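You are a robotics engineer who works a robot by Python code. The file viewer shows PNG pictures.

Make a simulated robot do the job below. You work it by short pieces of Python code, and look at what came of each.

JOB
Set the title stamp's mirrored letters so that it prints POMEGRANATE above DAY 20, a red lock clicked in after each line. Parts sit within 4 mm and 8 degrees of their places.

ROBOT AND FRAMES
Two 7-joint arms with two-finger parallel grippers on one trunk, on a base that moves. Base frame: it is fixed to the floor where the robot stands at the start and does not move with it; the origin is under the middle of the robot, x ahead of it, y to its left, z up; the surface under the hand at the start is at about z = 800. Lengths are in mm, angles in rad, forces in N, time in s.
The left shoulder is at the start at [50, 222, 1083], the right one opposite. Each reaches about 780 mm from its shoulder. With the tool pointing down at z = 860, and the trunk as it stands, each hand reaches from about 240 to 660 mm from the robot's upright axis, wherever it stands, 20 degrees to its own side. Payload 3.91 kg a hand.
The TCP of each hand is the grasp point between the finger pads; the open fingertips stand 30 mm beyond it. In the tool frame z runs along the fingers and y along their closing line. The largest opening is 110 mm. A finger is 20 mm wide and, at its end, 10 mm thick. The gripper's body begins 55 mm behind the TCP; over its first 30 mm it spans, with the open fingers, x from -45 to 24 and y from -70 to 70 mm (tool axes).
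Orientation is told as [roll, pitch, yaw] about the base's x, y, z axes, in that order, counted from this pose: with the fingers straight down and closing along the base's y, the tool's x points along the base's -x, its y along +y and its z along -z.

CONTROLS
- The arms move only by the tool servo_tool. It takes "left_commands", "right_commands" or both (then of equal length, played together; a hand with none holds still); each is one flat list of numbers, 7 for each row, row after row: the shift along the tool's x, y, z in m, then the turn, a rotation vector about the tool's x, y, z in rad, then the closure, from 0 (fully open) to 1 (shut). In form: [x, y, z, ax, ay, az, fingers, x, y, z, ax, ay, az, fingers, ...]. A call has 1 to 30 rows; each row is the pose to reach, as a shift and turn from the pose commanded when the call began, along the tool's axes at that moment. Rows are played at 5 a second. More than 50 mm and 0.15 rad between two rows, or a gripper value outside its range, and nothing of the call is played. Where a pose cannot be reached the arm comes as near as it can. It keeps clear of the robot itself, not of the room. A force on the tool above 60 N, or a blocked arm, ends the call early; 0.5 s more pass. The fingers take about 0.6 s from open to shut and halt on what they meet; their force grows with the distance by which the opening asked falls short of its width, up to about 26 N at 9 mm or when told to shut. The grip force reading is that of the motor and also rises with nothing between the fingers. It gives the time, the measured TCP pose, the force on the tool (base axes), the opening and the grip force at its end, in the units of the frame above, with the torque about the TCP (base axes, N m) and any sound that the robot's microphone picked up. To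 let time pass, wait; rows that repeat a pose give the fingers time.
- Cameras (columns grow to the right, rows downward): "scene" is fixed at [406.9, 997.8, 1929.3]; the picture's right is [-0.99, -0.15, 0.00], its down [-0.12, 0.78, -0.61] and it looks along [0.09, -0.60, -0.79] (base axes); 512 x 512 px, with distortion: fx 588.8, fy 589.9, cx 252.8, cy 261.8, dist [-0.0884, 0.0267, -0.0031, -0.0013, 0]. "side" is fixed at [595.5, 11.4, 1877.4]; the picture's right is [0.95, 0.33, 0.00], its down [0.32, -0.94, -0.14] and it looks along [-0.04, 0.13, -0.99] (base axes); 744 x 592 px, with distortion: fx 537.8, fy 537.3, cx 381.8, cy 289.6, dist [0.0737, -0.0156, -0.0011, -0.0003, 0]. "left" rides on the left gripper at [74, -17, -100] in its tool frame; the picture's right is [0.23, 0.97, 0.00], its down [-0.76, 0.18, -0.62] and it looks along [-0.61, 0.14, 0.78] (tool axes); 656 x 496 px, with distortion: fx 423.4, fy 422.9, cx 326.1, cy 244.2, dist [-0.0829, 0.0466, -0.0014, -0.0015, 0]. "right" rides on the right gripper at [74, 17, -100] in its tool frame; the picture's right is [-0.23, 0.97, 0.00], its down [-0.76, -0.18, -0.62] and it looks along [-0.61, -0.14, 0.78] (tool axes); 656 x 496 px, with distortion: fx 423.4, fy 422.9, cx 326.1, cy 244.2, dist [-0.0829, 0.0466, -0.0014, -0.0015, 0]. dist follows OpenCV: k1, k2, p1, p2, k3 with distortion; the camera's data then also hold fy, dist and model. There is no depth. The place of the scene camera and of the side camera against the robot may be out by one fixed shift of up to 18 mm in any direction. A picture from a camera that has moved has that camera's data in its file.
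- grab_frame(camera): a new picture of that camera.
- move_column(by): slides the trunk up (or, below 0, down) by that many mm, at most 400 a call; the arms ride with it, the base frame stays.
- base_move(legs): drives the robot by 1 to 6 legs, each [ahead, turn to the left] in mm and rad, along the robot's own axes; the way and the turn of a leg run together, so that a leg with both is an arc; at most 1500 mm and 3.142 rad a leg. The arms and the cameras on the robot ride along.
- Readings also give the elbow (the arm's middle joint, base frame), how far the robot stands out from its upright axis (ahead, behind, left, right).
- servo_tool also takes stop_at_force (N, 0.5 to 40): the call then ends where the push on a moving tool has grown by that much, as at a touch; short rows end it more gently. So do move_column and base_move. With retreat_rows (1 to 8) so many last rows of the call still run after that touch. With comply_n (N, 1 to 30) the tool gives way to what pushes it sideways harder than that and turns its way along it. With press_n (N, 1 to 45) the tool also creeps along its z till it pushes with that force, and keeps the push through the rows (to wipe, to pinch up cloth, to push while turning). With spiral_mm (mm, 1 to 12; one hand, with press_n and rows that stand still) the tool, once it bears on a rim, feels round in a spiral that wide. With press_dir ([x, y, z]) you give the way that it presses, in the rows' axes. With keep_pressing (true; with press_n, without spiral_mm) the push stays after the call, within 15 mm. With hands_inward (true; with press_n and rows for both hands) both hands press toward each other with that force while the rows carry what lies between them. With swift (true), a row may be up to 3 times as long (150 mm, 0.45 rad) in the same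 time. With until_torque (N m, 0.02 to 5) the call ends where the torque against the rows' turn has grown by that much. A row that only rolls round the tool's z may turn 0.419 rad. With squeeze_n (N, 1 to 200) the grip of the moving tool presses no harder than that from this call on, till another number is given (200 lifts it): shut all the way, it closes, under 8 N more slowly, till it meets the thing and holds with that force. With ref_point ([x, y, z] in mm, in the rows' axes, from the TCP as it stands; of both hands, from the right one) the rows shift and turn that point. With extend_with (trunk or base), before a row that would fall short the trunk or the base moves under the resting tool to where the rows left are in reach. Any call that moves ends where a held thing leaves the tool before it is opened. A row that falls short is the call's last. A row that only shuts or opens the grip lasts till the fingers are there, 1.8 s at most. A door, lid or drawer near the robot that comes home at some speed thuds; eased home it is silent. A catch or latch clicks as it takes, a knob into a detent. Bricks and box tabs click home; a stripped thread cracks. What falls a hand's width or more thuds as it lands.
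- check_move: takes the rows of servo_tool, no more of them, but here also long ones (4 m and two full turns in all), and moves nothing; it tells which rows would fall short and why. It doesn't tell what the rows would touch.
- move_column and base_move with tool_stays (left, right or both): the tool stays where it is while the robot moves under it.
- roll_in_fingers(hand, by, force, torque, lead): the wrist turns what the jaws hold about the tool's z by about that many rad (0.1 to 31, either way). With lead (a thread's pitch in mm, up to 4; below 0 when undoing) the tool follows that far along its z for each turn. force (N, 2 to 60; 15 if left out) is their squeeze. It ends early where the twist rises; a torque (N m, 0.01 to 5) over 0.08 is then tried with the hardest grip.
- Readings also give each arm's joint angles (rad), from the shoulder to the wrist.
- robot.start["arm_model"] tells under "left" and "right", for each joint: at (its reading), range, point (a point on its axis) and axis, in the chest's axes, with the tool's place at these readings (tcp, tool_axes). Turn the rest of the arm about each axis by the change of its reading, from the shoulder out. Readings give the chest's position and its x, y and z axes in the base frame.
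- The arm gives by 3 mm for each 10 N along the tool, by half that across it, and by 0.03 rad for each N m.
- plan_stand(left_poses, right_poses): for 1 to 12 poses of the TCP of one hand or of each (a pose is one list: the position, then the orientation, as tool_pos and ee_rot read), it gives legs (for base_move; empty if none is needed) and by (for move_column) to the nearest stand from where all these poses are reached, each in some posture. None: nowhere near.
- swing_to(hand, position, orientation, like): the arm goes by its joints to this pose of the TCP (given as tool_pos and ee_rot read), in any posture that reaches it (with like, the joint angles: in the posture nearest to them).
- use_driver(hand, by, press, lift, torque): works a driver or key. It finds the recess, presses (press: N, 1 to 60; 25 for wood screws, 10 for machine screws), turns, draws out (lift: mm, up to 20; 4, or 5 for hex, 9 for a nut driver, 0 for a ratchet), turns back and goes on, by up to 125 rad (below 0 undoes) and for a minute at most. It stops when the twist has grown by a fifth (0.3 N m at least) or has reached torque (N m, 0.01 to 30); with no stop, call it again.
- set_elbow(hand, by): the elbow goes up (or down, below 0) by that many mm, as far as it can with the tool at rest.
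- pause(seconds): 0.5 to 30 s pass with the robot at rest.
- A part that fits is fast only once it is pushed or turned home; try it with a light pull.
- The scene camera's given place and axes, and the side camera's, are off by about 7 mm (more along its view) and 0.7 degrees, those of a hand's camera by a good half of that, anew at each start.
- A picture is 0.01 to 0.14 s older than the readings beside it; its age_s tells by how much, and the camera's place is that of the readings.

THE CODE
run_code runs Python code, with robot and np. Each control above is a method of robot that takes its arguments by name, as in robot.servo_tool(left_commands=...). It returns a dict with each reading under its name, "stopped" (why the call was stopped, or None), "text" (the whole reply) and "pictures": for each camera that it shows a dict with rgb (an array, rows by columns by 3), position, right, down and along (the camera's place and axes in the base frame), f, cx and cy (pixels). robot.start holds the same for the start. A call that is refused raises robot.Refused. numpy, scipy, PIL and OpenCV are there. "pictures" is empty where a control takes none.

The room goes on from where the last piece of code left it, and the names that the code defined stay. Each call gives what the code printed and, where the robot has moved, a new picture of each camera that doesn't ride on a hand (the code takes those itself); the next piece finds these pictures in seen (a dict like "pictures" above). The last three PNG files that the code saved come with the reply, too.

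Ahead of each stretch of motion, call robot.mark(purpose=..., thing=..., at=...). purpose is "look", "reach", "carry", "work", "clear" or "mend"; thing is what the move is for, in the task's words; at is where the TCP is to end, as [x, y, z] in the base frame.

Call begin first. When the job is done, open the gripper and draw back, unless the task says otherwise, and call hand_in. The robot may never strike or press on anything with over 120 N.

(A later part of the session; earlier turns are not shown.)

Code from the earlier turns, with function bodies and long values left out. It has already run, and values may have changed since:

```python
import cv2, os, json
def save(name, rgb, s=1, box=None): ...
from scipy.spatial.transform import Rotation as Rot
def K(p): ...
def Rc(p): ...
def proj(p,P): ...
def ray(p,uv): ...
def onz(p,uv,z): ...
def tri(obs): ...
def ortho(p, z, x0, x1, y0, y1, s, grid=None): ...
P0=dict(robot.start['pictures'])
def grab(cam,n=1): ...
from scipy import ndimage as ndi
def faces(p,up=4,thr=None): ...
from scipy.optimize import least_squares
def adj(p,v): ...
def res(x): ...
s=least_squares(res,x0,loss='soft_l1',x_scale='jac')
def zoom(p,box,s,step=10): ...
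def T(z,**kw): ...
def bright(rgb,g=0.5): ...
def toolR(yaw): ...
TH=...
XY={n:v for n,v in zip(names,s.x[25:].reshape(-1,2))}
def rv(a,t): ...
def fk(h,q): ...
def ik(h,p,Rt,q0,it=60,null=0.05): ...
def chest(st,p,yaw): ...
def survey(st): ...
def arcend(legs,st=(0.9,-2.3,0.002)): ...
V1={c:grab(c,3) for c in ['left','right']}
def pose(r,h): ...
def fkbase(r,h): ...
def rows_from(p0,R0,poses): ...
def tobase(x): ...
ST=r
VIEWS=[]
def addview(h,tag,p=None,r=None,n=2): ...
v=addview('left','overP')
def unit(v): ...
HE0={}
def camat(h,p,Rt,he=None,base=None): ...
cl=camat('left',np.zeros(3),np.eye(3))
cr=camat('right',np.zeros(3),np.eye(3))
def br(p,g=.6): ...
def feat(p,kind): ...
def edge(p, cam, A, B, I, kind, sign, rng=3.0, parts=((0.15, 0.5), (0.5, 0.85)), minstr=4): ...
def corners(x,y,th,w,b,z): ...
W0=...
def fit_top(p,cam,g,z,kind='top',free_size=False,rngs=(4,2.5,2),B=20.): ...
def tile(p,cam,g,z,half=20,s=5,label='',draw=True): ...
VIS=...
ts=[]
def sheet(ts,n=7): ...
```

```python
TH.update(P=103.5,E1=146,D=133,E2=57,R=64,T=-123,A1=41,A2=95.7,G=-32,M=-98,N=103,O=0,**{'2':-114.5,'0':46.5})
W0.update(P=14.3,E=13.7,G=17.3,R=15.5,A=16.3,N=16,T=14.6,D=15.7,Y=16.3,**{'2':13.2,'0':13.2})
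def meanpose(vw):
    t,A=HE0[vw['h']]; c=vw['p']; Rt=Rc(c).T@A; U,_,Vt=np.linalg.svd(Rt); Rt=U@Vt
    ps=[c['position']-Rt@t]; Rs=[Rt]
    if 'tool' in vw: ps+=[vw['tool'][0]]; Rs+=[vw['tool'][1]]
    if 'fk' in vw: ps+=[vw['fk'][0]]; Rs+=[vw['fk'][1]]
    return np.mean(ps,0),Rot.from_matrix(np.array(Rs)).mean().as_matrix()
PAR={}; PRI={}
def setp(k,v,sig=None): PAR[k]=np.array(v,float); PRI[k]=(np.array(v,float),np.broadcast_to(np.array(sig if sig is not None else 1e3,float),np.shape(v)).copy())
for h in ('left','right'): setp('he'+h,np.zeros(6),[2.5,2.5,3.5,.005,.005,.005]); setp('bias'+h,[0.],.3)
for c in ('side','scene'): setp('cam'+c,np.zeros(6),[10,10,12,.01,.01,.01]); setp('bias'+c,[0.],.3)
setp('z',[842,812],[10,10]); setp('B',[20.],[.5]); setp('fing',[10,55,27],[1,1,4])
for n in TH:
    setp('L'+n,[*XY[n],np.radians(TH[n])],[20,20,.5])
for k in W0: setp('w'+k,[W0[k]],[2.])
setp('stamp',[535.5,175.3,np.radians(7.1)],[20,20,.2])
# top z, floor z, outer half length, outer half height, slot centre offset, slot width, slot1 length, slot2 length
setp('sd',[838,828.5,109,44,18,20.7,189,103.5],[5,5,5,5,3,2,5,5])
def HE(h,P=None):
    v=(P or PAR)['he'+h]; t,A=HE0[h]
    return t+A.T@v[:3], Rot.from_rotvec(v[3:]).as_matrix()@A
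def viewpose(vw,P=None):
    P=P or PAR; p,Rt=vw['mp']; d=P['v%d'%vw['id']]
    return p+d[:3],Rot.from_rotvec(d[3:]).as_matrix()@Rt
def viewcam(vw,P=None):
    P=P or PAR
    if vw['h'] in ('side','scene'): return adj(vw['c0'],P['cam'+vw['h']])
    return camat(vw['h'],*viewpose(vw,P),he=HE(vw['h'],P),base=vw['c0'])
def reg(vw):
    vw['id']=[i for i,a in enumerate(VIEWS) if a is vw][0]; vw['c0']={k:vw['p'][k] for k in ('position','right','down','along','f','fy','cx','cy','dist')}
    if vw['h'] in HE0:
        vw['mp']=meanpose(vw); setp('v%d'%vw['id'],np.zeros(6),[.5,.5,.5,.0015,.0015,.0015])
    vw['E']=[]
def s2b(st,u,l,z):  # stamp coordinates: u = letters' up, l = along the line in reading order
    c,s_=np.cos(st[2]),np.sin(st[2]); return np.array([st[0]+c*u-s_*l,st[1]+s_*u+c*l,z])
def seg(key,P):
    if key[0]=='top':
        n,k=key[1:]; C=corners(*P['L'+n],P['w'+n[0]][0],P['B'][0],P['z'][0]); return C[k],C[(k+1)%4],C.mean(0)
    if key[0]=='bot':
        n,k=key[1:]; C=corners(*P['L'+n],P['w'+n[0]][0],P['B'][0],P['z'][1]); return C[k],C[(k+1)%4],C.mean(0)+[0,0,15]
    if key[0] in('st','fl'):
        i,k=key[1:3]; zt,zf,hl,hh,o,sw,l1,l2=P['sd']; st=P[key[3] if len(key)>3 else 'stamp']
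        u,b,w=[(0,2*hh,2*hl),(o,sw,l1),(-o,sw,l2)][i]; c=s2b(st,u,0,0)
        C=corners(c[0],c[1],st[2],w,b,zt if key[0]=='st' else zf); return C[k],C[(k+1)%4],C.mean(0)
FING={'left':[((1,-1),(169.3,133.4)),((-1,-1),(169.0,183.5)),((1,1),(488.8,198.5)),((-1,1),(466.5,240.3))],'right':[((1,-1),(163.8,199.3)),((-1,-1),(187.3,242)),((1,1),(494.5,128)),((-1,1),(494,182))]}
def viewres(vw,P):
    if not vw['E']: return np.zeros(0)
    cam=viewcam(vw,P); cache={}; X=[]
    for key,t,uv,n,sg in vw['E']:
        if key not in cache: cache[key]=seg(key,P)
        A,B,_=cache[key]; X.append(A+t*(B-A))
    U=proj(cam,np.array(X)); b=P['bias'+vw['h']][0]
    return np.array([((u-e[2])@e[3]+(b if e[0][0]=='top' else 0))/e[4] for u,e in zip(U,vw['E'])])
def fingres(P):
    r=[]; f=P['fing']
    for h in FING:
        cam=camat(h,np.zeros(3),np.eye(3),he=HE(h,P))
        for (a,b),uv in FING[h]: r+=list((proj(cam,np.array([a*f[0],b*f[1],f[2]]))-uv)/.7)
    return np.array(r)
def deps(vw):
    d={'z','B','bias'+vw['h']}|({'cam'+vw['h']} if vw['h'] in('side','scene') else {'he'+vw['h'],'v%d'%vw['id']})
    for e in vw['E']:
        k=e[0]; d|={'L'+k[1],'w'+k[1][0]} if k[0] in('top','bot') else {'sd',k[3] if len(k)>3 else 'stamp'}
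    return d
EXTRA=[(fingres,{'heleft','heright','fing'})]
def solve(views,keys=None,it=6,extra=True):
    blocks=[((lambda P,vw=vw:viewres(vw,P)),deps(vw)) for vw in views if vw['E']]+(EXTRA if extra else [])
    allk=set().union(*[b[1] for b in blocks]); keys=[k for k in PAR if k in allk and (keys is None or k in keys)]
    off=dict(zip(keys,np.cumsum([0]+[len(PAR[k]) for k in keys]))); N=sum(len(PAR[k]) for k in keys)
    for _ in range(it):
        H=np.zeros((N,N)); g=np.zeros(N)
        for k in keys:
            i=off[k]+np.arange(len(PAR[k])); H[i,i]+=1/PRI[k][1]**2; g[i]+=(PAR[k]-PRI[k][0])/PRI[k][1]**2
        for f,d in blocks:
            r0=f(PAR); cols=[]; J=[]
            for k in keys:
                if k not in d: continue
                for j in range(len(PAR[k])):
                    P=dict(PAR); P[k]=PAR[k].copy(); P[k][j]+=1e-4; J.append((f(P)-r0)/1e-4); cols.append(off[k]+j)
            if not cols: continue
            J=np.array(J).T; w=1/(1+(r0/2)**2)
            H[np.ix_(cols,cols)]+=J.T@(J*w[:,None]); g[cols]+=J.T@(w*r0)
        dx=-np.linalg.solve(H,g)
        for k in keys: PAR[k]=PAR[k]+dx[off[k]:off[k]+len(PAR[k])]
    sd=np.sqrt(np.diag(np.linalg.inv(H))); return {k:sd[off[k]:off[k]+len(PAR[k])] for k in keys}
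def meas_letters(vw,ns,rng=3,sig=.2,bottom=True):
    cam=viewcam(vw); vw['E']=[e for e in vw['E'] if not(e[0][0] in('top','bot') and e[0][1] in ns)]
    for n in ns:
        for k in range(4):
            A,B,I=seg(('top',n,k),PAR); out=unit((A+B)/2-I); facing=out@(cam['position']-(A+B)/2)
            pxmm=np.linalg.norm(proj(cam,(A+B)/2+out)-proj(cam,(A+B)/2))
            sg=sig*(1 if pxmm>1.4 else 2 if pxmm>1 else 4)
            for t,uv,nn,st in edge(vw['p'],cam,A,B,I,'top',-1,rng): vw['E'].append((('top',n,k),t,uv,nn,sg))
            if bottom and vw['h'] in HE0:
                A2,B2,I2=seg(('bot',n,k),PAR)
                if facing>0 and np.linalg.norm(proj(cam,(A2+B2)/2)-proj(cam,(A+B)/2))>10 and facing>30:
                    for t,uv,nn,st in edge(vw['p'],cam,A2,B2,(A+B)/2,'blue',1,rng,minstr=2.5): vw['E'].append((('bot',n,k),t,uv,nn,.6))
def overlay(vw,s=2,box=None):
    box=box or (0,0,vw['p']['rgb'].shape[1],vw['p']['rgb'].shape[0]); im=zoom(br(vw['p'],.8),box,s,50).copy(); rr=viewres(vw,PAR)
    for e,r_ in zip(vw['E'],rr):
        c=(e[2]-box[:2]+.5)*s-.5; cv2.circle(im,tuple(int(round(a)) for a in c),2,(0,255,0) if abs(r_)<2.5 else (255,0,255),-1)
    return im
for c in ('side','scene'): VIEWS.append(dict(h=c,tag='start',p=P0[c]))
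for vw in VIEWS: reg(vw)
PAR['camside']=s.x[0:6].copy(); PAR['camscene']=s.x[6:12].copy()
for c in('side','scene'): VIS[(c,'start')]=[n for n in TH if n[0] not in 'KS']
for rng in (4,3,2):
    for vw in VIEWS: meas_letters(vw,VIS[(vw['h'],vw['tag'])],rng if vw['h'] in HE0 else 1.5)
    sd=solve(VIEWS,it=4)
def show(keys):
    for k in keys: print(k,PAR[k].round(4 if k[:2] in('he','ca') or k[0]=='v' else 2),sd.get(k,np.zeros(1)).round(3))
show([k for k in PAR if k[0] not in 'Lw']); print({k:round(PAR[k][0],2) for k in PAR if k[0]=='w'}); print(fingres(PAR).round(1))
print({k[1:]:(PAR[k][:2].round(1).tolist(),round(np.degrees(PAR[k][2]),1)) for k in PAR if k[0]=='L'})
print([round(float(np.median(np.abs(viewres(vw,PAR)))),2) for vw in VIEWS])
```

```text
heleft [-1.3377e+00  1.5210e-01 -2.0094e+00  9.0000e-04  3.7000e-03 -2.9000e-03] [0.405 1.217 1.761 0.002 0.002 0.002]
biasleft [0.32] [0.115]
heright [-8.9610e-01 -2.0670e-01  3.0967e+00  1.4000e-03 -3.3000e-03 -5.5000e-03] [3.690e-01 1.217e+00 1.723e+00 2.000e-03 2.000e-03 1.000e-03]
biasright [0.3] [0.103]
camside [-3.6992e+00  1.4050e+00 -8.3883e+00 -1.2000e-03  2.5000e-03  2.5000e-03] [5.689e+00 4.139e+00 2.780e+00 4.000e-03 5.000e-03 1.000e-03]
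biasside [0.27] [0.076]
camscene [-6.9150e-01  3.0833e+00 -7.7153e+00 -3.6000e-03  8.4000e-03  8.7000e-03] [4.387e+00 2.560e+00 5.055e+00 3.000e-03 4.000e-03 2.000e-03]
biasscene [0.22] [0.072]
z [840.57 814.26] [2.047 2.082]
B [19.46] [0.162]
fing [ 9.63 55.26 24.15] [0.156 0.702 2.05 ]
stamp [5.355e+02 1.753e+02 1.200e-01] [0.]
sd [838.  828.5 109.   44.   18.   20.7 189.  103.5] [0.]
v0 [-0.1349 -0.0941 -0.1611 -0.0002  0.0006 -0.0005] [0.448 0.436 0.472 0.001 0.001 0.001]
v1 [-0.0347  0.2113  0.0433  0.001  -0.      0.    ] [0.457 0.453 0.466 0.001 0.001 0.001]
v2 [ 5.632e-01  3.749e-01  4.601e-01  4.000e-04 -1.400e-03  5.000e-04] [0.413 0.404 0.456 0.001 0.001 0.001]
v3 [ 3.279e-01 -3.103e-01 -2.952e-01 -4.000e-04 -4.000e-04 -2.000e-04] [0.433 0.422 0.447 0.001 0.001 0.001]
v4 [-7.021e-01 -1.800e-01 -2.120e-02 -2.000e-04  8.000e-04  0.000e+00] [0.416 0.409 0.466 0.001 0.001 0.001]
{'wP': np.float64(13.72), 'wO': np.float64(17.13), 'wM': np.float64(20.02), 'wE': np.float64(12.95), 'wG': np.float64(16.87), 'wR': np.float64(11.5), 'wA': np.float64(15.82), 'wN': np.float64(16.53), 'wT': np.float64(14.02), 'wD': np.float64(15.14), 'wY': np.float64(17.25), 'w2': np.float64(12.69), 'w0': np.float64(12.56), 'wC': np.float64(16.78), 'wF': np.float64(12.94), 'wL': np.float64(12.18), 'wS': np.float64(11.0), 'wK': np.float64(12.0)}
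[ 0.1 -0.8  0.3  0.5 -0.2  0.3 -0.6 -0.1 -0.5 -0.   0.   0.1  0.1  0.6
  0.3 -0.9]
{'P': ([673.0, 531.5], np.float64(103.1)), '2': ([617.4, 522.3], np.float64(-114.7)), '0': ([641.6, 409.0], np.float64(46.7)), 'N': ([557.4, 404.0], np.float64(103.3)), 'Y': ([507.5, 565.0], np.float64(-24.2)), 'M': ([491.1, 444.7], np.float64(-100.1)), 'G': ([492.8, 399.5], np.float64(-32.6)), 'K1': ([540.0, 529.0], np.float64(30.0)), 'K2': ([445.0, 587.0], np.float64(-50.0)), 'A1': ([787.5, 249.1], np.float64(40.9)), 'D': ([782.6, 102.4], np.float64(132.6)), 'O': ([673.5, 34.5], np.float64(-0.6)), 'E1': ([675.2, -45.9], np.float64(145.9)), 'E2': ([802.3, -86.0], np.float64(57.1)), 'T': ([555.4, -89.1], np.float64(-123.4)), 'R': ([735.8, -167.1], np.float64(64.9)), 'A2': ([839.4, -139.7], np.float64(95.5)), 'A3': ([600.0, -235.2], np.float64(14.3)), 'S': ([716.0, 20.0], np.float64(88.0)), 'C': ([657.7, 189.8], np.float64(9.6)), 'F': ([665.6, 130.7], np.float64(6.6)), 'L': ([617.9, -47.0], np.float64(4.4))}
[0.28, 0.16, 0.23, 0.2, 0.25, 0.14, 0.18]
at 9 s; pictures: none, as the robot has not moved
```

```python
def yawof(Rt,near=0.):
    y=np.arctan2(-Rt[0,1]-Rt[1,0],Rt[1,1]-Rt[0,0]); return y+2*np.pi*np.round((near-y)/(2*np.pi))
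def measured(r,h):
    a,b=pose(r,h),fkbase(r,h); return (a[0]+b[0])/2,Rot.from_matrix([a[1],b[1]]).mean().as_matrix()
CMD={'left':dict(p=np.array([673,534,938.]),R=toolR(np.radians(10)),yaw=np.radians(10),g=0.),
     'right':dict(p=np.array([714.1,140.2,1058.8]),R=toolR(0.1185),yaw=0.1185,g=0.)}
def G(gap): return float(np.clip(1-gap/110,0,1))
def sstep(x): x=np.clip(x,0,1); return x*x*(3-2*x)
def travel(start,p1,yaw1,g1=None,up=0,down=0,ztop=None,via=None,vmax=46,g_from=0.,g_to=.7):
    # flowing path: straight up by `up`, rounded corners, straight down by `down`; turn and fingers on the way
    p0,yaw0,g0=start; p1=np.array(p1,float); g1=g0 if g1 is None else g1
    pts=[p0]
    if up: pts.append(np.r_[p0[:2],max(ztop or 0,p0[2]+up+12)])
    if via is not None: pts+=[np.array(a,float) for a in via]
    if down: pts.append(np.r_[p1[:2],max(ztop or 0,p1[2]+down+8)])
    pts.append(p1); dense=[p0]
    for i in range(1,len(pts)-1):
        a,b,c=pts[i-1:i+2]; la,lc=np.linalg.norm(b-a),np.linalg.norm(c-b)
        ra=la-up if (i==1 and up) else min(la*.45,60); rc=lc-down if (i==len(pts)-2 and down) else min(lc*.45,60)
        A=b+(a-b)/la*ra; C=b+(c-b)/lc*rc
        dense+=list(np.linspace(dense[-1],A,30))+[(1-t)**2*A+2*t*(1-t)*b+t*t*C for t in np.linspace(0,1,30)]
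    dense=np.array(dense+list(np.linspace(dense[-1],p1,30)))
    hs=np.r_[0,np.cumsum(np.linalg.norm(np.diff(dense[:,:2],axis=0),axis=1))]; ss=np.r_[0,np.cumsum(np.linalg.norm(np.diff(dense,axis=0),axis=1))]
    fr=hs/hs[-1] if (up or down) and hs[-1]>15 else ss/max(ss[-1],1e-9); yw=yaw0+(yaw1-yaw0)*fr
    dp=np.diff(dense,axis=0); cost=np.r_[0,np.cumsum(np.maximum(np.hypot(np.linalg.norm(dp[:,:2],axis=1),dp[:,2]*1.7)/vmax,np.abs(np.diff(yw))/.14)+1e-9)]
    N=max(2,int(np.ceil(cost[-1]))+1); w=np.ones(N); w[0]=w[-1]=.5; u=np.cumsum(w)/w.sum()*cost[-1]
    P=np.c_[[np.interp(u,cost,dense[:,k]) for k in range(3)]].T; Y=np.interp(u,cost,yw); Fr=np.interp(u,cost,fr)
    return [(P[i],Y[i],g0+(g1-g0)*float(sstep((Fr[i]-g_from)/(g_to-g_from)))) for i in range(N)]
def here(h): c=CMD[h]; return (c['p'].copy(),c['yaw'],c['g'])
LOG=[]
def mkrows(h,seq): return rows_from(CMD[h]['p'],CMD[h]['R'],[(p,toolR(y),g) for p,y,g in seq])
def check(**seqs):
    for h,sq in seqs.items(): print(h,robot.check_move(**{h+'_commands':mkrows(h,sq[:30])})['text'])
def play(left=None,right=None,quiet=False,**kw):
    global ST
    seqs={h:list(q) for h,q in (('left',left),('right',right)) if q}; N=max(len(q) for q in seqs.values())
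    for q in seqs.values(): q+=[q[-1]]*(N-len(q))
    for i in range(0,N,30):
        r=robot.servo_tool(**{h+'_commands':mkrows(h,q[i:i+30]) for h,q in seqs.items()},**kw); ST=r
        for h,q in seqs.items():
            p,y,g=q[i:i+30][-1]; mp,mR=measured(r,h)
            if r['stopped'] or 'press_n' in kw or 'comply_n' in kw: CMD[h]=dict(p=mp,R=mR,yaw=yawof(mR,y),g=g)
            else: CMD[h]=dict(p=np.array(p,float),R=toolR(y),yaw=y,g=g)
            er=Rot.from_matrix(mR@toolR(y).T).as_rotvec(); LOG.append((h,np.array(p),y,mp-p,er))
            if not quiet: print(h,'t',r['clock'],'at',mp.round(1),'off',(mp-p).round(1),er.round(3),'F',r[h+'_wrist_force'],'gap',r[h+'_finger_gap'],r[h+'_finger_force'],'q',np.round(r[h+'_joint angles'],2))
        ex=[l for l in r['text'].split('\n') if not l.startswith(('clock','left_','right_','trunk travel','robot x','stands out','chest '))]
        if ex: print(ex)
        if r['stopped']: print('STOPPED',r['stopped']); break
    return r
def grasp_xy(n,back=1.5):
    x,y,th=PAR['L'+n]; o=10+back-PAR['w'+n[0]][0]/2 if back is not None else 0
    return np.array([x-np.sin(th)*o,y+np.cos(th)*o])
def look(h,tag,n=2):
    vw=addview(h,tag,n=n); reg(vw); return vw
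sl=travel(here('left'),[*grasp_xy('P',None),886],PAR['LP'][2]-np.pi/2,G(34))
sr=travel(here('right'),[690,-70,945],np.radians(-90.6),G(34),via=[[700,40,990]])
check(left=sl,right=sr); print(len(sl),len(sr))
robot.mark(purpose='reach',thing='letter P',at=[*map(float,grasp_xy('P',None)),857])
play(left=sl,right=sr)
vl=look('left','hoverP'); vr=look('right','wait')
save('l.png',vl['p']['rgb'],1.5); save('r.png',vr['p']['rgb'],1.5)
```

```text
left every row is in reach
right every row is in reach
3 14
left t 12.1 at [672.8 530.6 885.5] off [-0.3 -1.  -0.5] [-0.001  0.003 -0.001] F [0.2, 0.5, 0.1] gap 34.6 0.0 q [ 1.57  1.07 -1.59  1.6   1.57 -1.56  0.63]
right t 12.1 at [689.1 -69.2 943.4] off [-0.9  0.8 -1.6] [ 0.005  0.006 -0.002] F [-0.2, -0.7, 0.1] gap 34.5 0.0 q [ 1.8   1.01 -1.67  1.92 -1.42  1.61 -0.54]
["left joints allow a turn about the tool's z of: [3.491, -2.269]", "right joints allow a turn about the tool's z of: [3.491, -2.443]"]
at 12 s; pictures: scene, side, l.png, r.png
```

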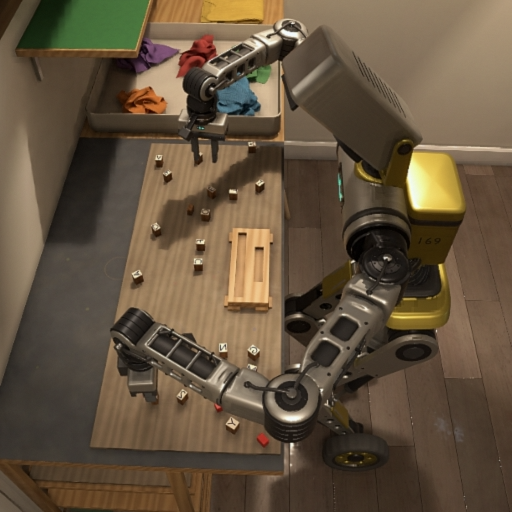

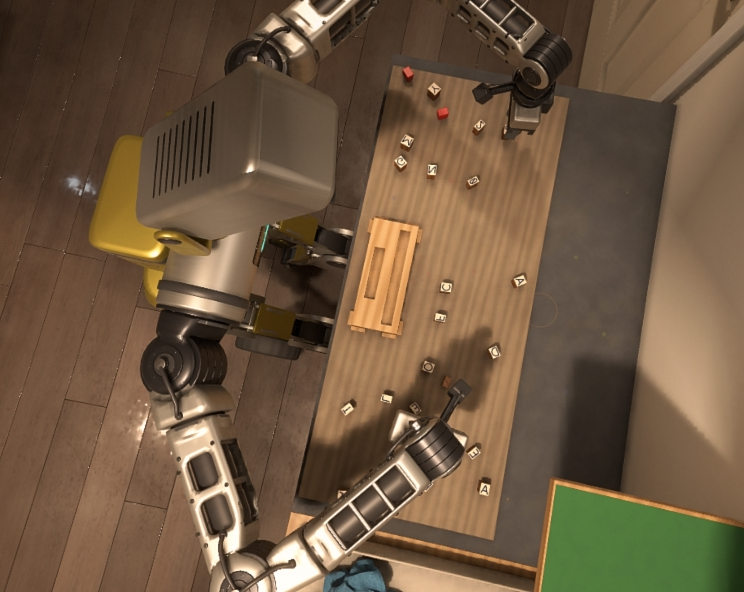

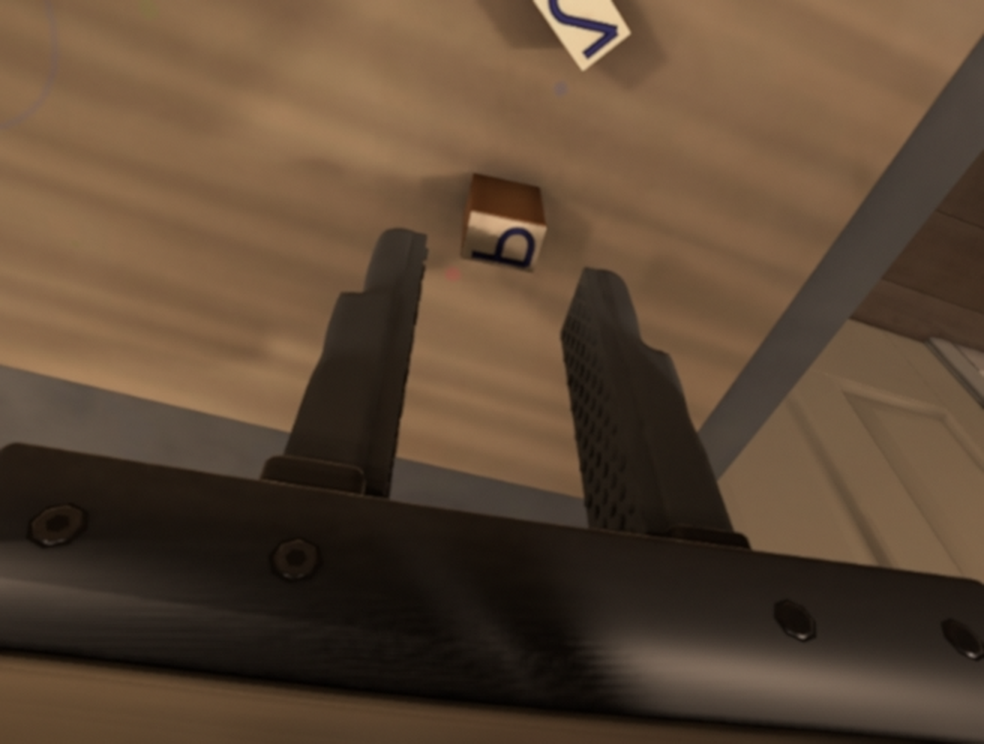

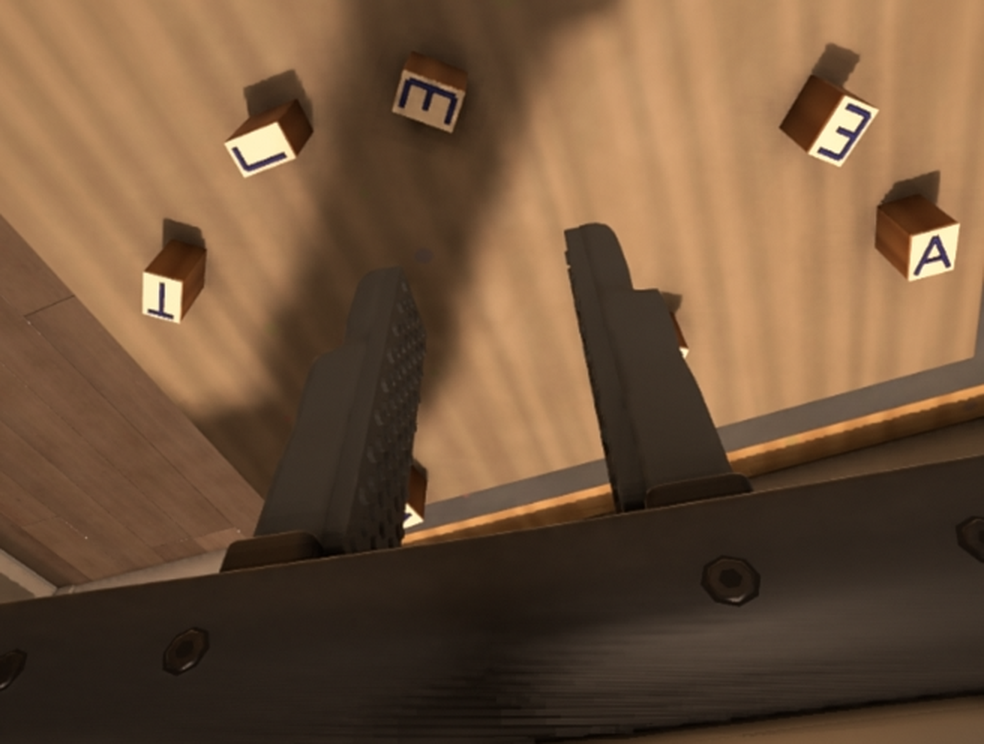

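```python
VIS[('left','hoverP')]=['P']; VIS[('right','wait')]=['T','L','E1','E2','A2']
for rng in (5,3,2):
    for vw in (vl,vr): meas_letters(vw,VIS[(vw['h'],vw['tag'])],rng)
    sd=solve(VIEWS,it=3)
show([k for k in PAR if k[0] not in 'Lws']); print({k:round(float(PAR[k][0]),2) for k in PAR if k[0]=='w'})
save('a.png',overlay(vl,7,(240,100,430,240))); save('b.png',zoom(br(vr['p']),(230,130,420,240),7)); save('c.png',overlay(vr,2))
```

```text
heleft [-1.5586e+00  6.7700e-02 -2.6486e+00 -1.0000e-03  2.5000e-03 -3.8000e-03] [0.366 1.149 1.507 0.002 0.002 0.002]
biasleft [0.39] [0.087]
heright [-1.0870e+00 -2.4050e-01  2.4683e+00 -9.0000e-04 -4.2000e-03 -5.9000e-03] [2.640e-01 1.156e+00 1.484e+00 2.000e-03 1.000e-03 1.000e-03]
biasright [0.31] [0.084]
camside [-4.7348e+00  1.0540e+00 -9.2419e+00 -8.0000e-04  2.4000e-03  2.3000e-03] [5.593e+00 4.089e+00 2.467e+00 4.000e-03 5.000e-03 1.000e-03]
biasside [0.29] [0.071]
camscene [-3.7030e-01  2.9826e+00 -7.6360e+00 -3.3000e-03  9.3000e-03  8.3000e-03] [4.222e+00 2.335e+00 5.014e+00 3.000e-03 4.000e-03 1.000e-03]
biasscene [0.23] [0.069]
z [840.17 813.53] [1.859 1.878]
B [19.38] [0.103]
fing [ 9.71 55.76 25.  ] [0.115 0.347 1.837]
v0 [-0.1383 -0.1384 -0.1612 -0.0004  0.0007 -0.0006] [0.444 0.433 0.469 0.001 0.001 0.001]
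v1 [-0.1063  0.0432 -0.003   0.0005  0.0003 -0.0002] [0.452 0.411 0.446 0.001 0.001 0.001]
v2 [ 6.194e-01  4.800e-01  4.420e-01  7.000e-04 -1.500e-03  5.000e-04] [0.407 0.395 0.452 0.001 0.001 0.001]
v3 [ 4.106e-01 -4.457e-01 -6.160e-01 -2.000e-04 -2.000e-04 -5.000e-04] [0.389 0.39  0.405 0.001 0.001 0.001]
v4 [-0.8867  0.0437 -0.2027  0.      0.0009 -0.    ] [0.336 0.324 0.449 0.001 0.001 0.001]
v7 [ 1.090e-01 -1.901e-01  2.350e-01 -1.000e-04  2.000e-04  1.000e-04] [0.357 0.35  0.428 0.001 0.001 0.001]
v8 [ 2.52e-02  2.09e-01  3.36e-01 -3.00e-04 -4.00e-04  3.00e-04] [0.456 0.41  0.366 0.001 0.001 0.001]
{'wP': 13.67, 'wO': 17.1, 'wM': 19.92, 'wE': 12.92, 'wG': 16.76, 'wR': 11.38, 'wA': 16.01, 'wN': 16.42, 'wT': 13.97, 'wD': 15.11, 'wY': 17.22, 'w2': 12.59, 'w0': 12.43, 'wC': 16.75, 'wF': 12.91, 'wL': 12.12, 'wS': 11.0, 'wK': 12.0}
at 12 s; pictures: a.png, b.png, c.png
```

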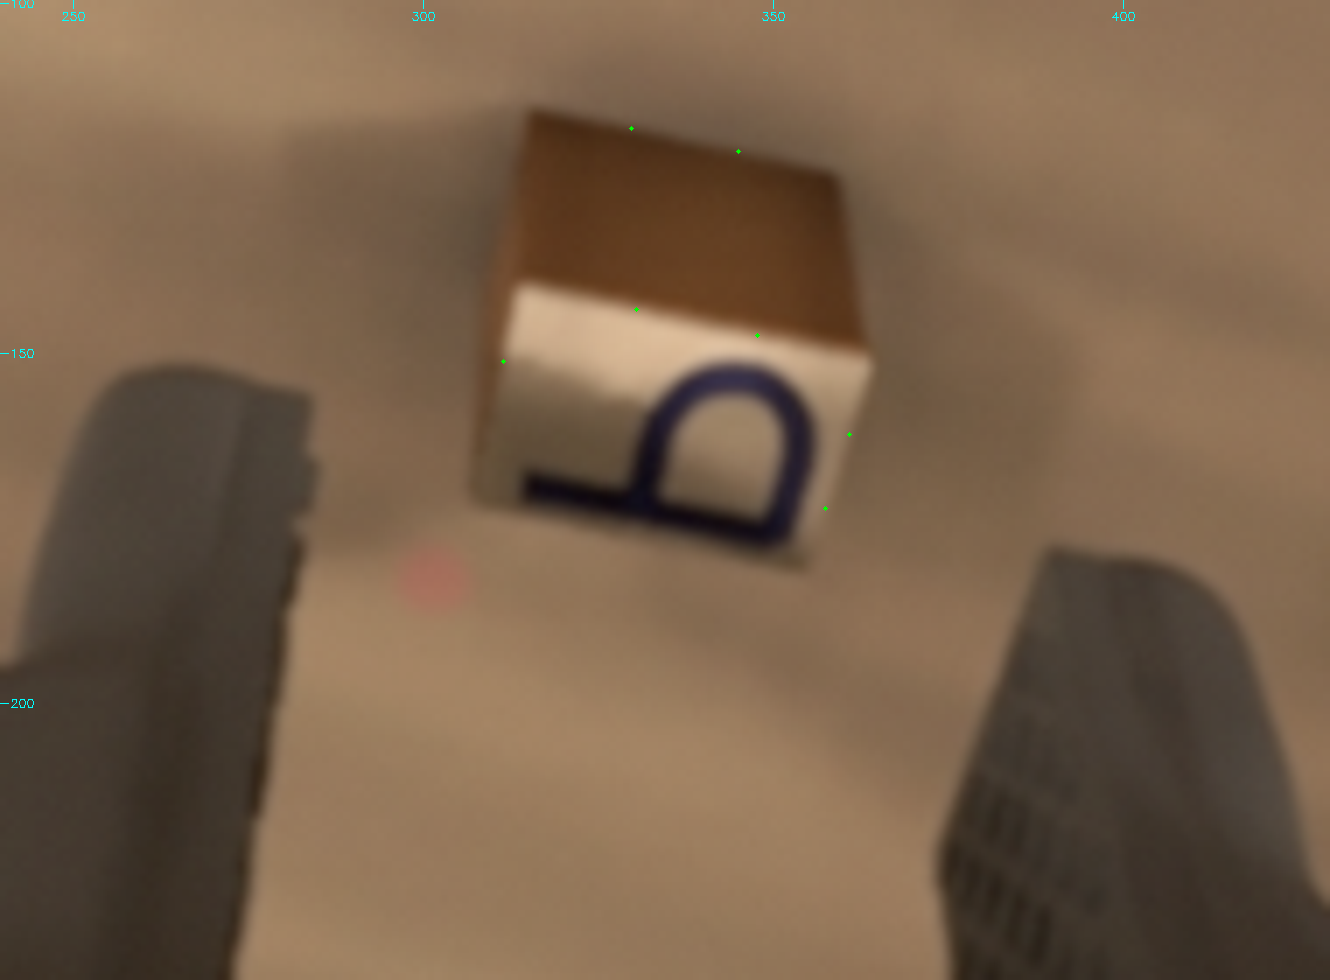

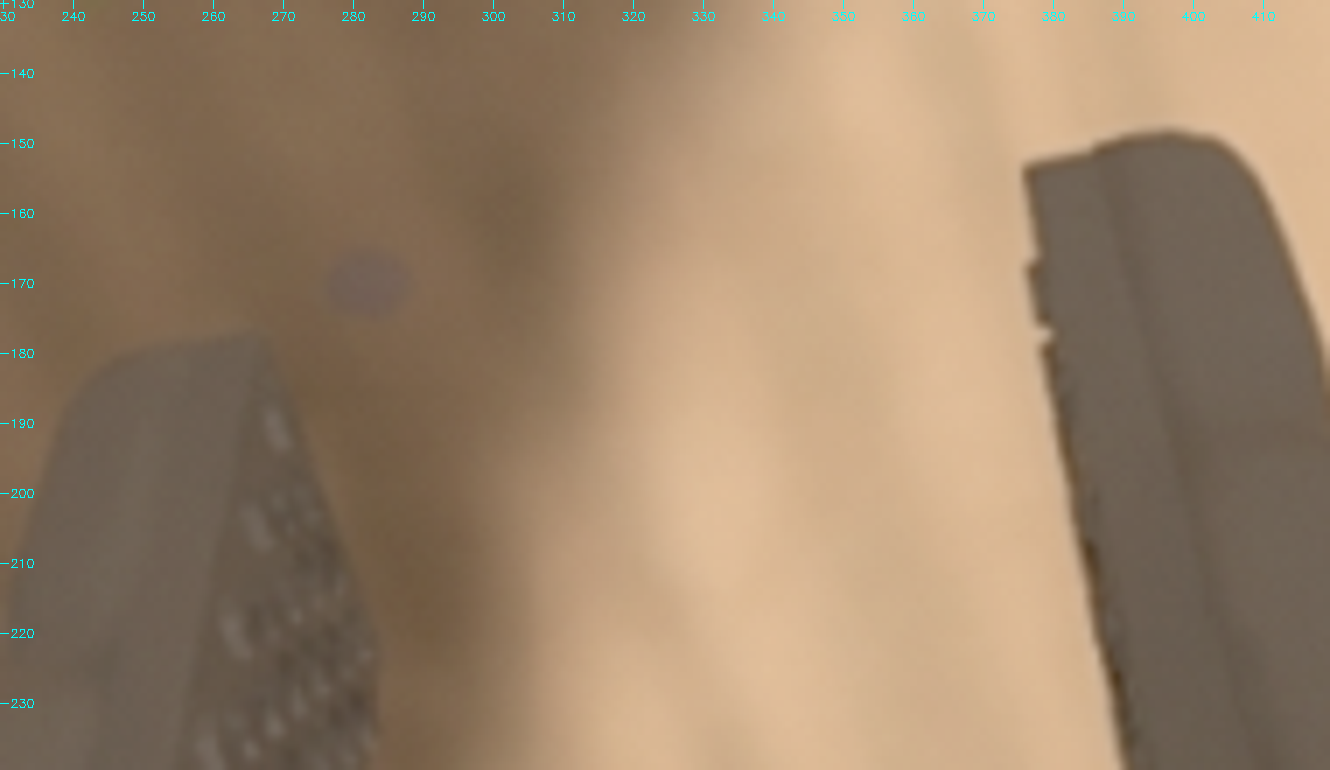

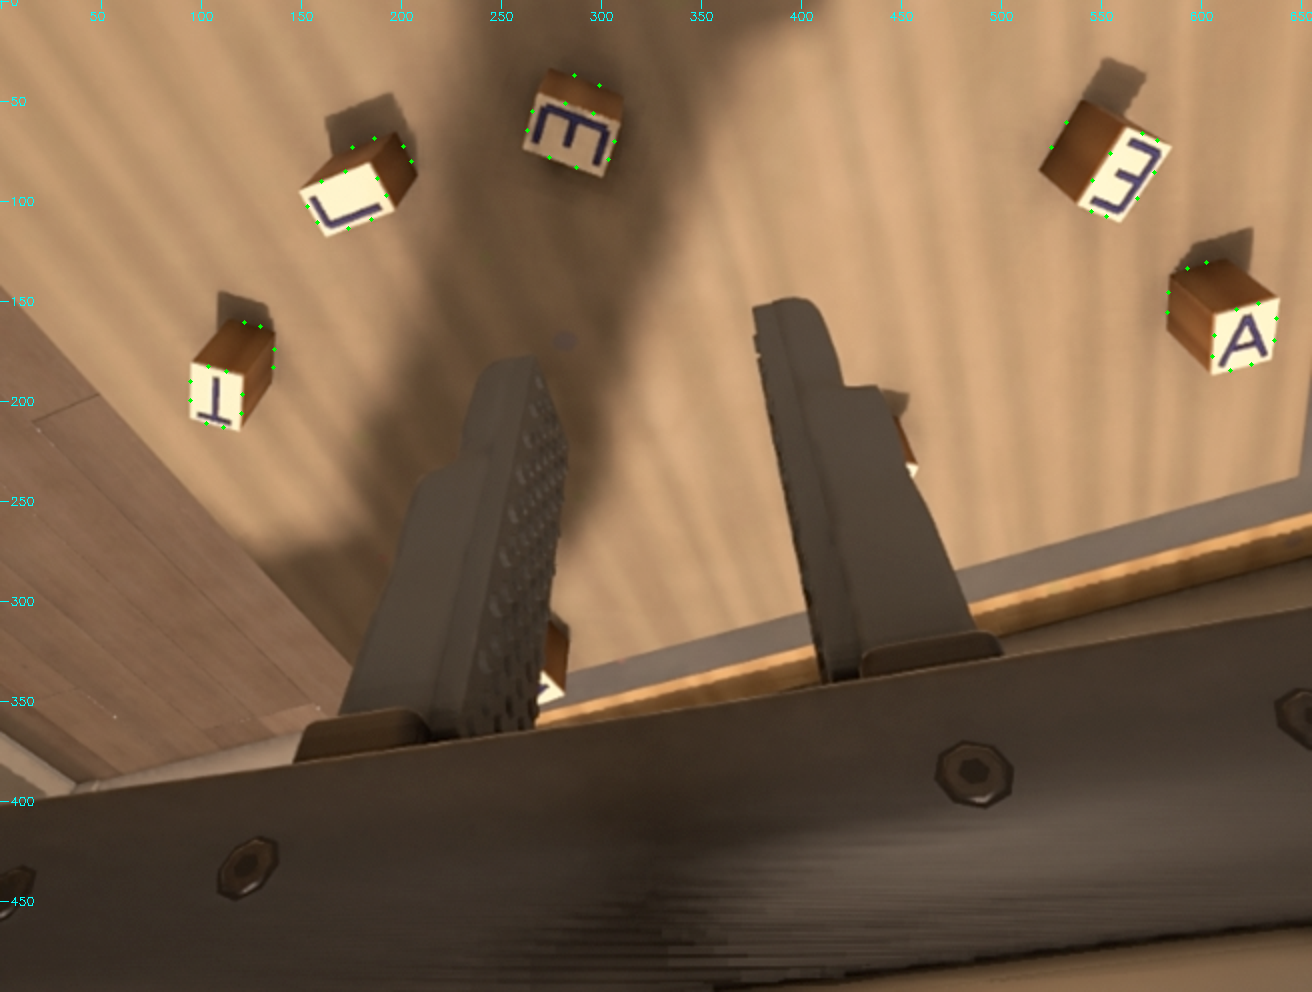

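```python
FING={'left':[(a,110,b) for a,b in FING['left']]+[((1,-1),34.6,(284.2,155.9)),((1,1),34.6,(388.9,177.4)),((-1,1),34.6,(373.2,222.1))],
      'right':[(a,110.2,b) for a,b in FING['right']]+[((1,1),34.5,(375.6,153.1)),((1,-1),34.5,(266.6,176.5)),((-1,-1),34.5,(283.8,221.6))]}
setp('fing',[9.7,.7,25],[1,1,1e3]); PRI['fing']=(np.array([10,.5,27.]),np.array([1,1,4.]))
def fingres(P):
    r=[]; f=P['fing']
    for h in FING:
        cam=camat(h,np.zeros(3),np.eye(3),he=HE(h,P))
        for (a,b),gap,uv in FING[h]: r+=list((proj(cam,np.array([a*f[0],b*(gap/2+f[1]),f[2]]))-uv)/.6)
    return np.array(r)
EXTRA[:]=[(fingres,{'heleft','heright','fing'})]
def boxes_of(vw):
    out=list(vw.get('boxes',[]))
    if vw['h'] in HE0:
        p,Rt=viewpose(vw); g=vw.get('gap',110)/2
        for sg in(-1,1):
            out.append((p+Rt@[0,sg*(g+5),0],Rt,np.array([11,7.,27])))
            out.append((p+Rt@[0,sg*(g+8),-25],Rt,np.array([12,10.,33])))
        out.append((p+Rt@[-10,0,-70],Rt,np.array([36,72,18.])))
    return out
def hidden(o,X,boxes,m=1.):
    for c,Rm,hs in boxes:
        a=Rm.T@(o-c); d=Rm.T@(X-o); d=np.where(np.abs(d)<1e-9,1e-9,d)
        t0=(-(hs+m)-a)/d; t1=((hs+m)-a)/d
        if np.minimum(t0,t1).max()<min(np.maximum(t0,t1).min(),1): return True
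    return False
def meas_stamp(vw,rng=3,sig=.3,key='stamp',L=12):
    cam=viewcam(vw); bx=boxes_of(vw); o=cam['position']; vw['E']=[e for e in vw['E'] if e[0][0] not in('st','fl')]
    for i in range(3):
        for k in range(4):
            for kind in ('st','fl'):
                if kind=='fl' and i==0: continue
                ky=(kind,i,k,key); A,B,I=seg(ky,PAR); M=(A+B)/2; out=unit(M-I); ln=np.linalg.norm(B-A); n=max(1,int(ln/L))
                for j in range(n):
                    t0,t1=.0+(j+.12)/n,(j+.88)/n; X=A+(t0+t1)/2*(B-A)
                    if any(hidden(o,A+t*(B-A),bx,1.5) for t in(t0,(t0+t1)/2,t1)): continue
                    wallpx=np.linalg.norm(proj(cam,np.r_[X[:2],PAR['sd'][0]])-proj(cam,np.r_[X[:2],PAR['sd'][1]]))
                    wv=abs(out@(o-X))/(o[2]-X[2])*(PAR['sd'][0]-PAR['sd'][1])*np.linalg.norm(proj(cam,X+out)-proj(cam,X))
                    seen_wall=(out@(o-X)<0) if i else (out@(o-X)>0)
                    if i and seen_wall and wv<2.5 and vw['h'] in HE0: continue
                    if kind=='fl' and (not seen_wall or wv<3.5): continue
                    sign=-1 if i==0 else (1 if kind=='st' else -1)
                    for t,uv,nn,st in edge(vw['p'],cam,A,B,X-out*5,'lum',sign,rng,parts=((t0,t1),),minstr=2.5):
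                        vw['E'].append((ky,t,uv,nn,sig*(2 if kind=='fl' else 1)*(2 if (i and not seen_wall) else 1)))
PAR['stamp']=np.array([535,174,np.radians(7.1)]); PAR['sd'][:2]=[837,828]
SV=[vw for vw in VIEWS if vw['tag']=='start']
for rng in (4,3,2):
    for vw in SV: meas_stamp(vw,rng if vw['h'] in HE0 else rng/2,sig=.4)
    sd=solve(VIEWS,it=3)
show([k for k in PAR if k[0] not in 'Lwv']); print(np.degrees(PAR['stamp'][2])); print(fingres(PAR).round(1)); print(PAR['LP'],PAR['v7'])
save('a.png',np.vstack([overlay(SV[0],4,(0,90,220,230)),overlay(SV[1],4,(436,0,656,180))])); save('b.png',np.hstack([overlay(SV[2],6,(335,205,435,345)),overlay(SV[3],6,(200,200,300,340))]))
```

```text
heleft [-1.5027e+00  4.9700e-02 -2.9842e+00 -1.2000e-03  2.6000e-03 -3.9000e-03] [3.170e-01 1.030e+00 1.277e+00 2.000e-03 2.000e-03 1.000e-03]
biasleft [0.38] [0.087]
heright [-1.0054e+00 -2.8510e-01  1.9408e+00 -4.0000e-04 -3.9000e-03 -6.2000e-03] [2.230e-01 1.024e+00 1.270e+00 2.000e-03 1.000e-03 1.000e-03]
biasright [0.32] [0.084]
camside [-4.8603e+00  4.0110e-01 -8.7643e+00 -3.0000e-04  2.4000e-03  2.9000e-03] [5.265e+00 3.433e+00 2.182e+00 3.000e-03 5.000e-03 1.000e-03]
biasside [0.28] [0.07]
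camscene [-3.56860e+00  3.09600e+00 -1.05125e+01 -4.50000e-03  6.80000e-03
  9.10000e-03] [3.694e+00 2.043e+00 3.868e+00 2.000e-03 3.000e-03 1.000e-03]
biasscene [0.23] [0.069]
z [840.49 813.86] [1.636 1.653]
B [19.38] [0.101]
fing [ 9.68  0.98 25.25] [0.074 0.122 1.609]
stamp [5.3734e+02 1.7460e+02 1.3000e-01] [0.338 0.328 0.001]
sd [837.75 828.18 107.9   44.87  21.01  21.   189.22 102.45] [1.647 1.694 0.197 0.089 0.078 0.157 1.194 0.875]
7.409822695058957
[-0.1 -0.8  0.1  0.4 -0.5  0.3 -0.7 -0.5  0.2  0.   0.7  0.3 -0.2  0.1
 -0.5  0.1 -0.3 -0.2  0.1  0.4  0.4 -2.  -0.2 -0.1  0.7 -0.2  0.2  1.4]
[671.84669277 531.53091959   1.79505764] [ 4.60963302e-02 -1.56741097e-01  2.40517148e-01 -7.51546602e-05
  2.15603730e-04  6.14537641e-05]
at 12 s; pictures: a.png, b.png
```

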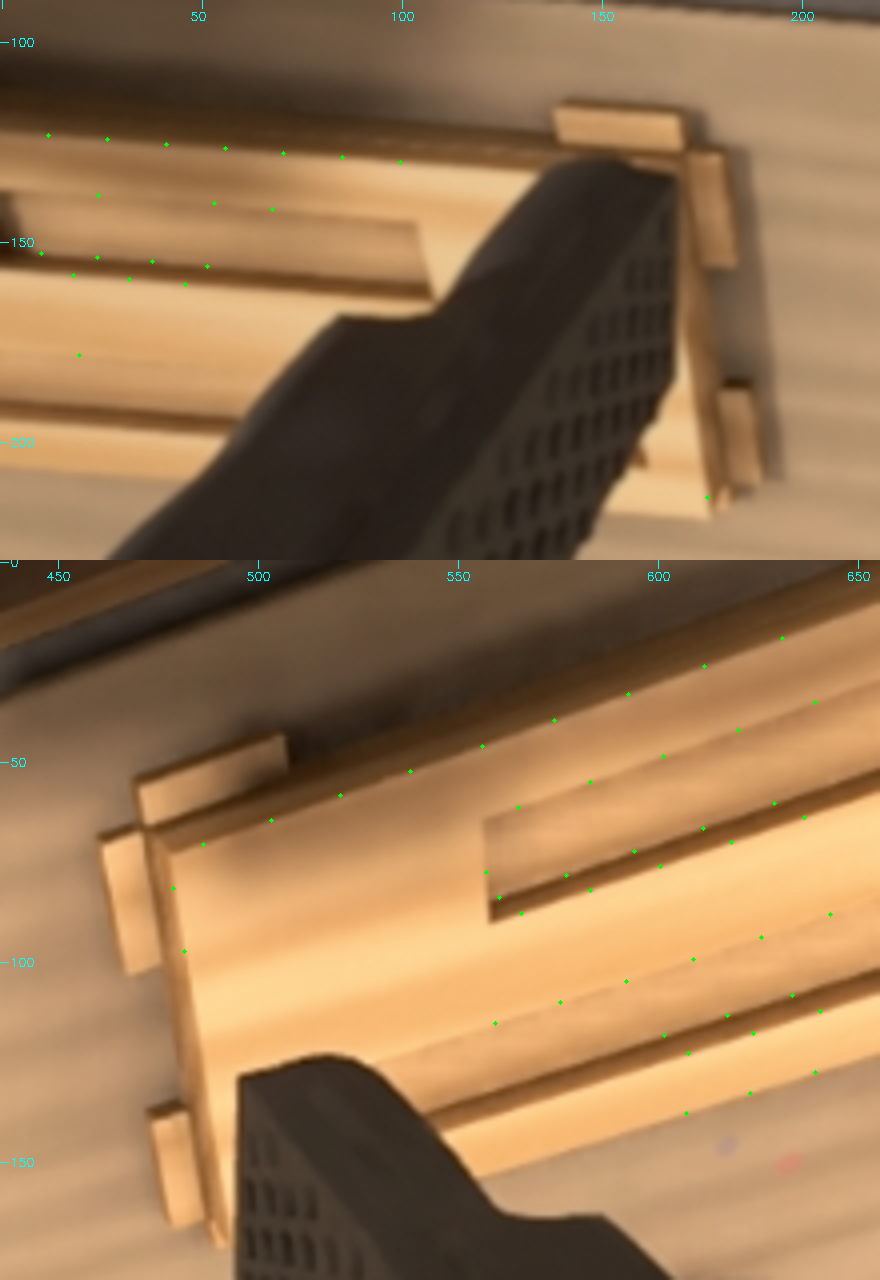

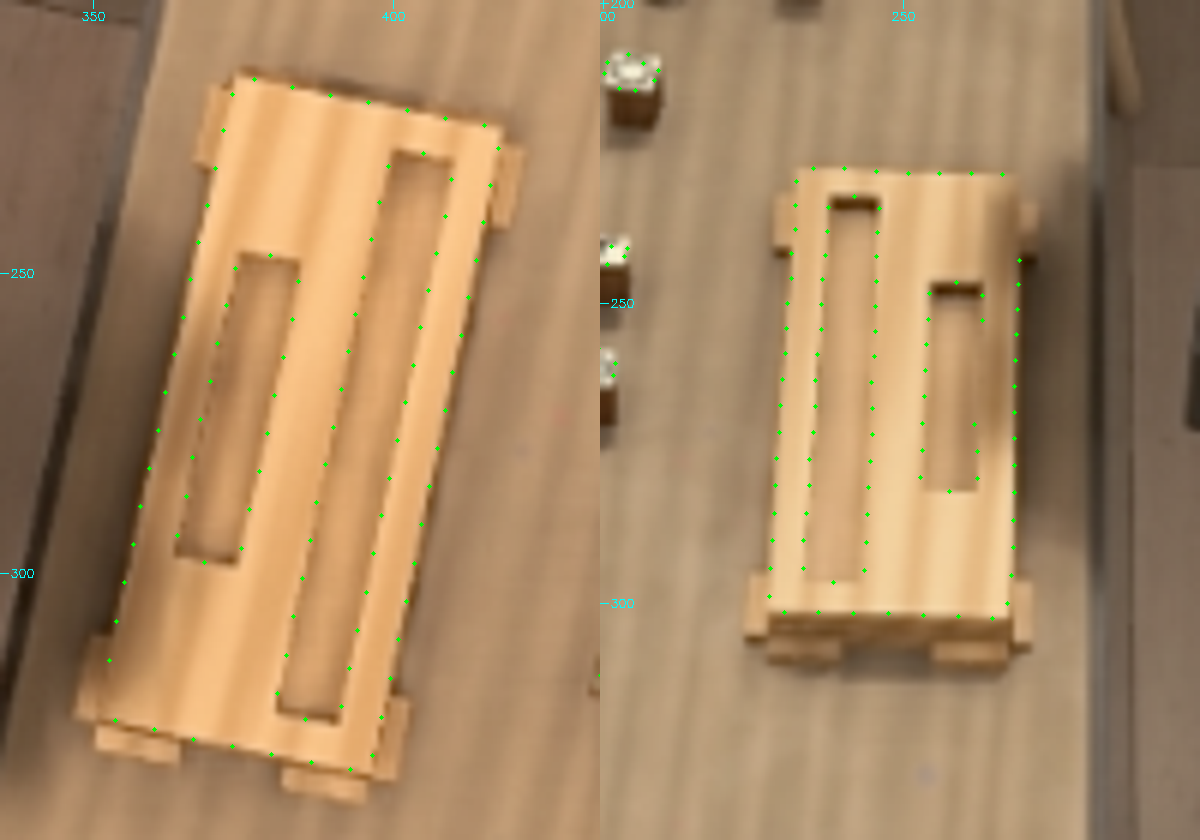

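```python
def sync(h,vw):
    p,Rt=viewpose(vw); CMD[h].update(p=p,R=Rt,yaw=yawof(Rt,CMD[h]['yaw']))
def near(y,ref): return y+2*np.pi*np.round((ref-y)/(2*np.pi))
def zgrip(): return PAR['z'][0]-11.5+PAR['fing'][2]
def grip_rows(h,xy,z,yaw):
    p0,y0,g0=here(h); p1=np.r_[xy,z]; d=p0[2]-z
    return [(np.r_[xy,z+d*.6],yaw,g0),(np.r_[xy,z+d*.15],yaw,g0),(p1,yaw,g0),(p1,yaw,1.)]
sync('left',vl)
xy=grasp_xy('P',None); print(xy,zgrip())
robot.mark(purpose='reach',thing='letter P',at=[*map(float,xy),float(zgrip())])
play(left=grip_rows('left',xy,zgrip(),PAR['LP'][2]-np.pi/2))
vg=look('left','gripP'); save('l.png',zoom(br(vg['p'],.8),(220,100,440,280),6))
```

```text
[671.84669277 531.53091959] 854.2371344035885
left t 13.6 at [671.9 532.1 853.2] off [ 0.1  0.5 -1. ] [-0.002 -0.004 -0.001] F [0.4, 0.7, 0.0] gap 18.8 26.0 q [ 1.5   1.08 -1.6   1.6   1.54 -1.48  0.63]
["left joints allow a turn about the tool's z of: [3.491, -2.269]"]
at 14 s; pictures: scene, side, l.png
```

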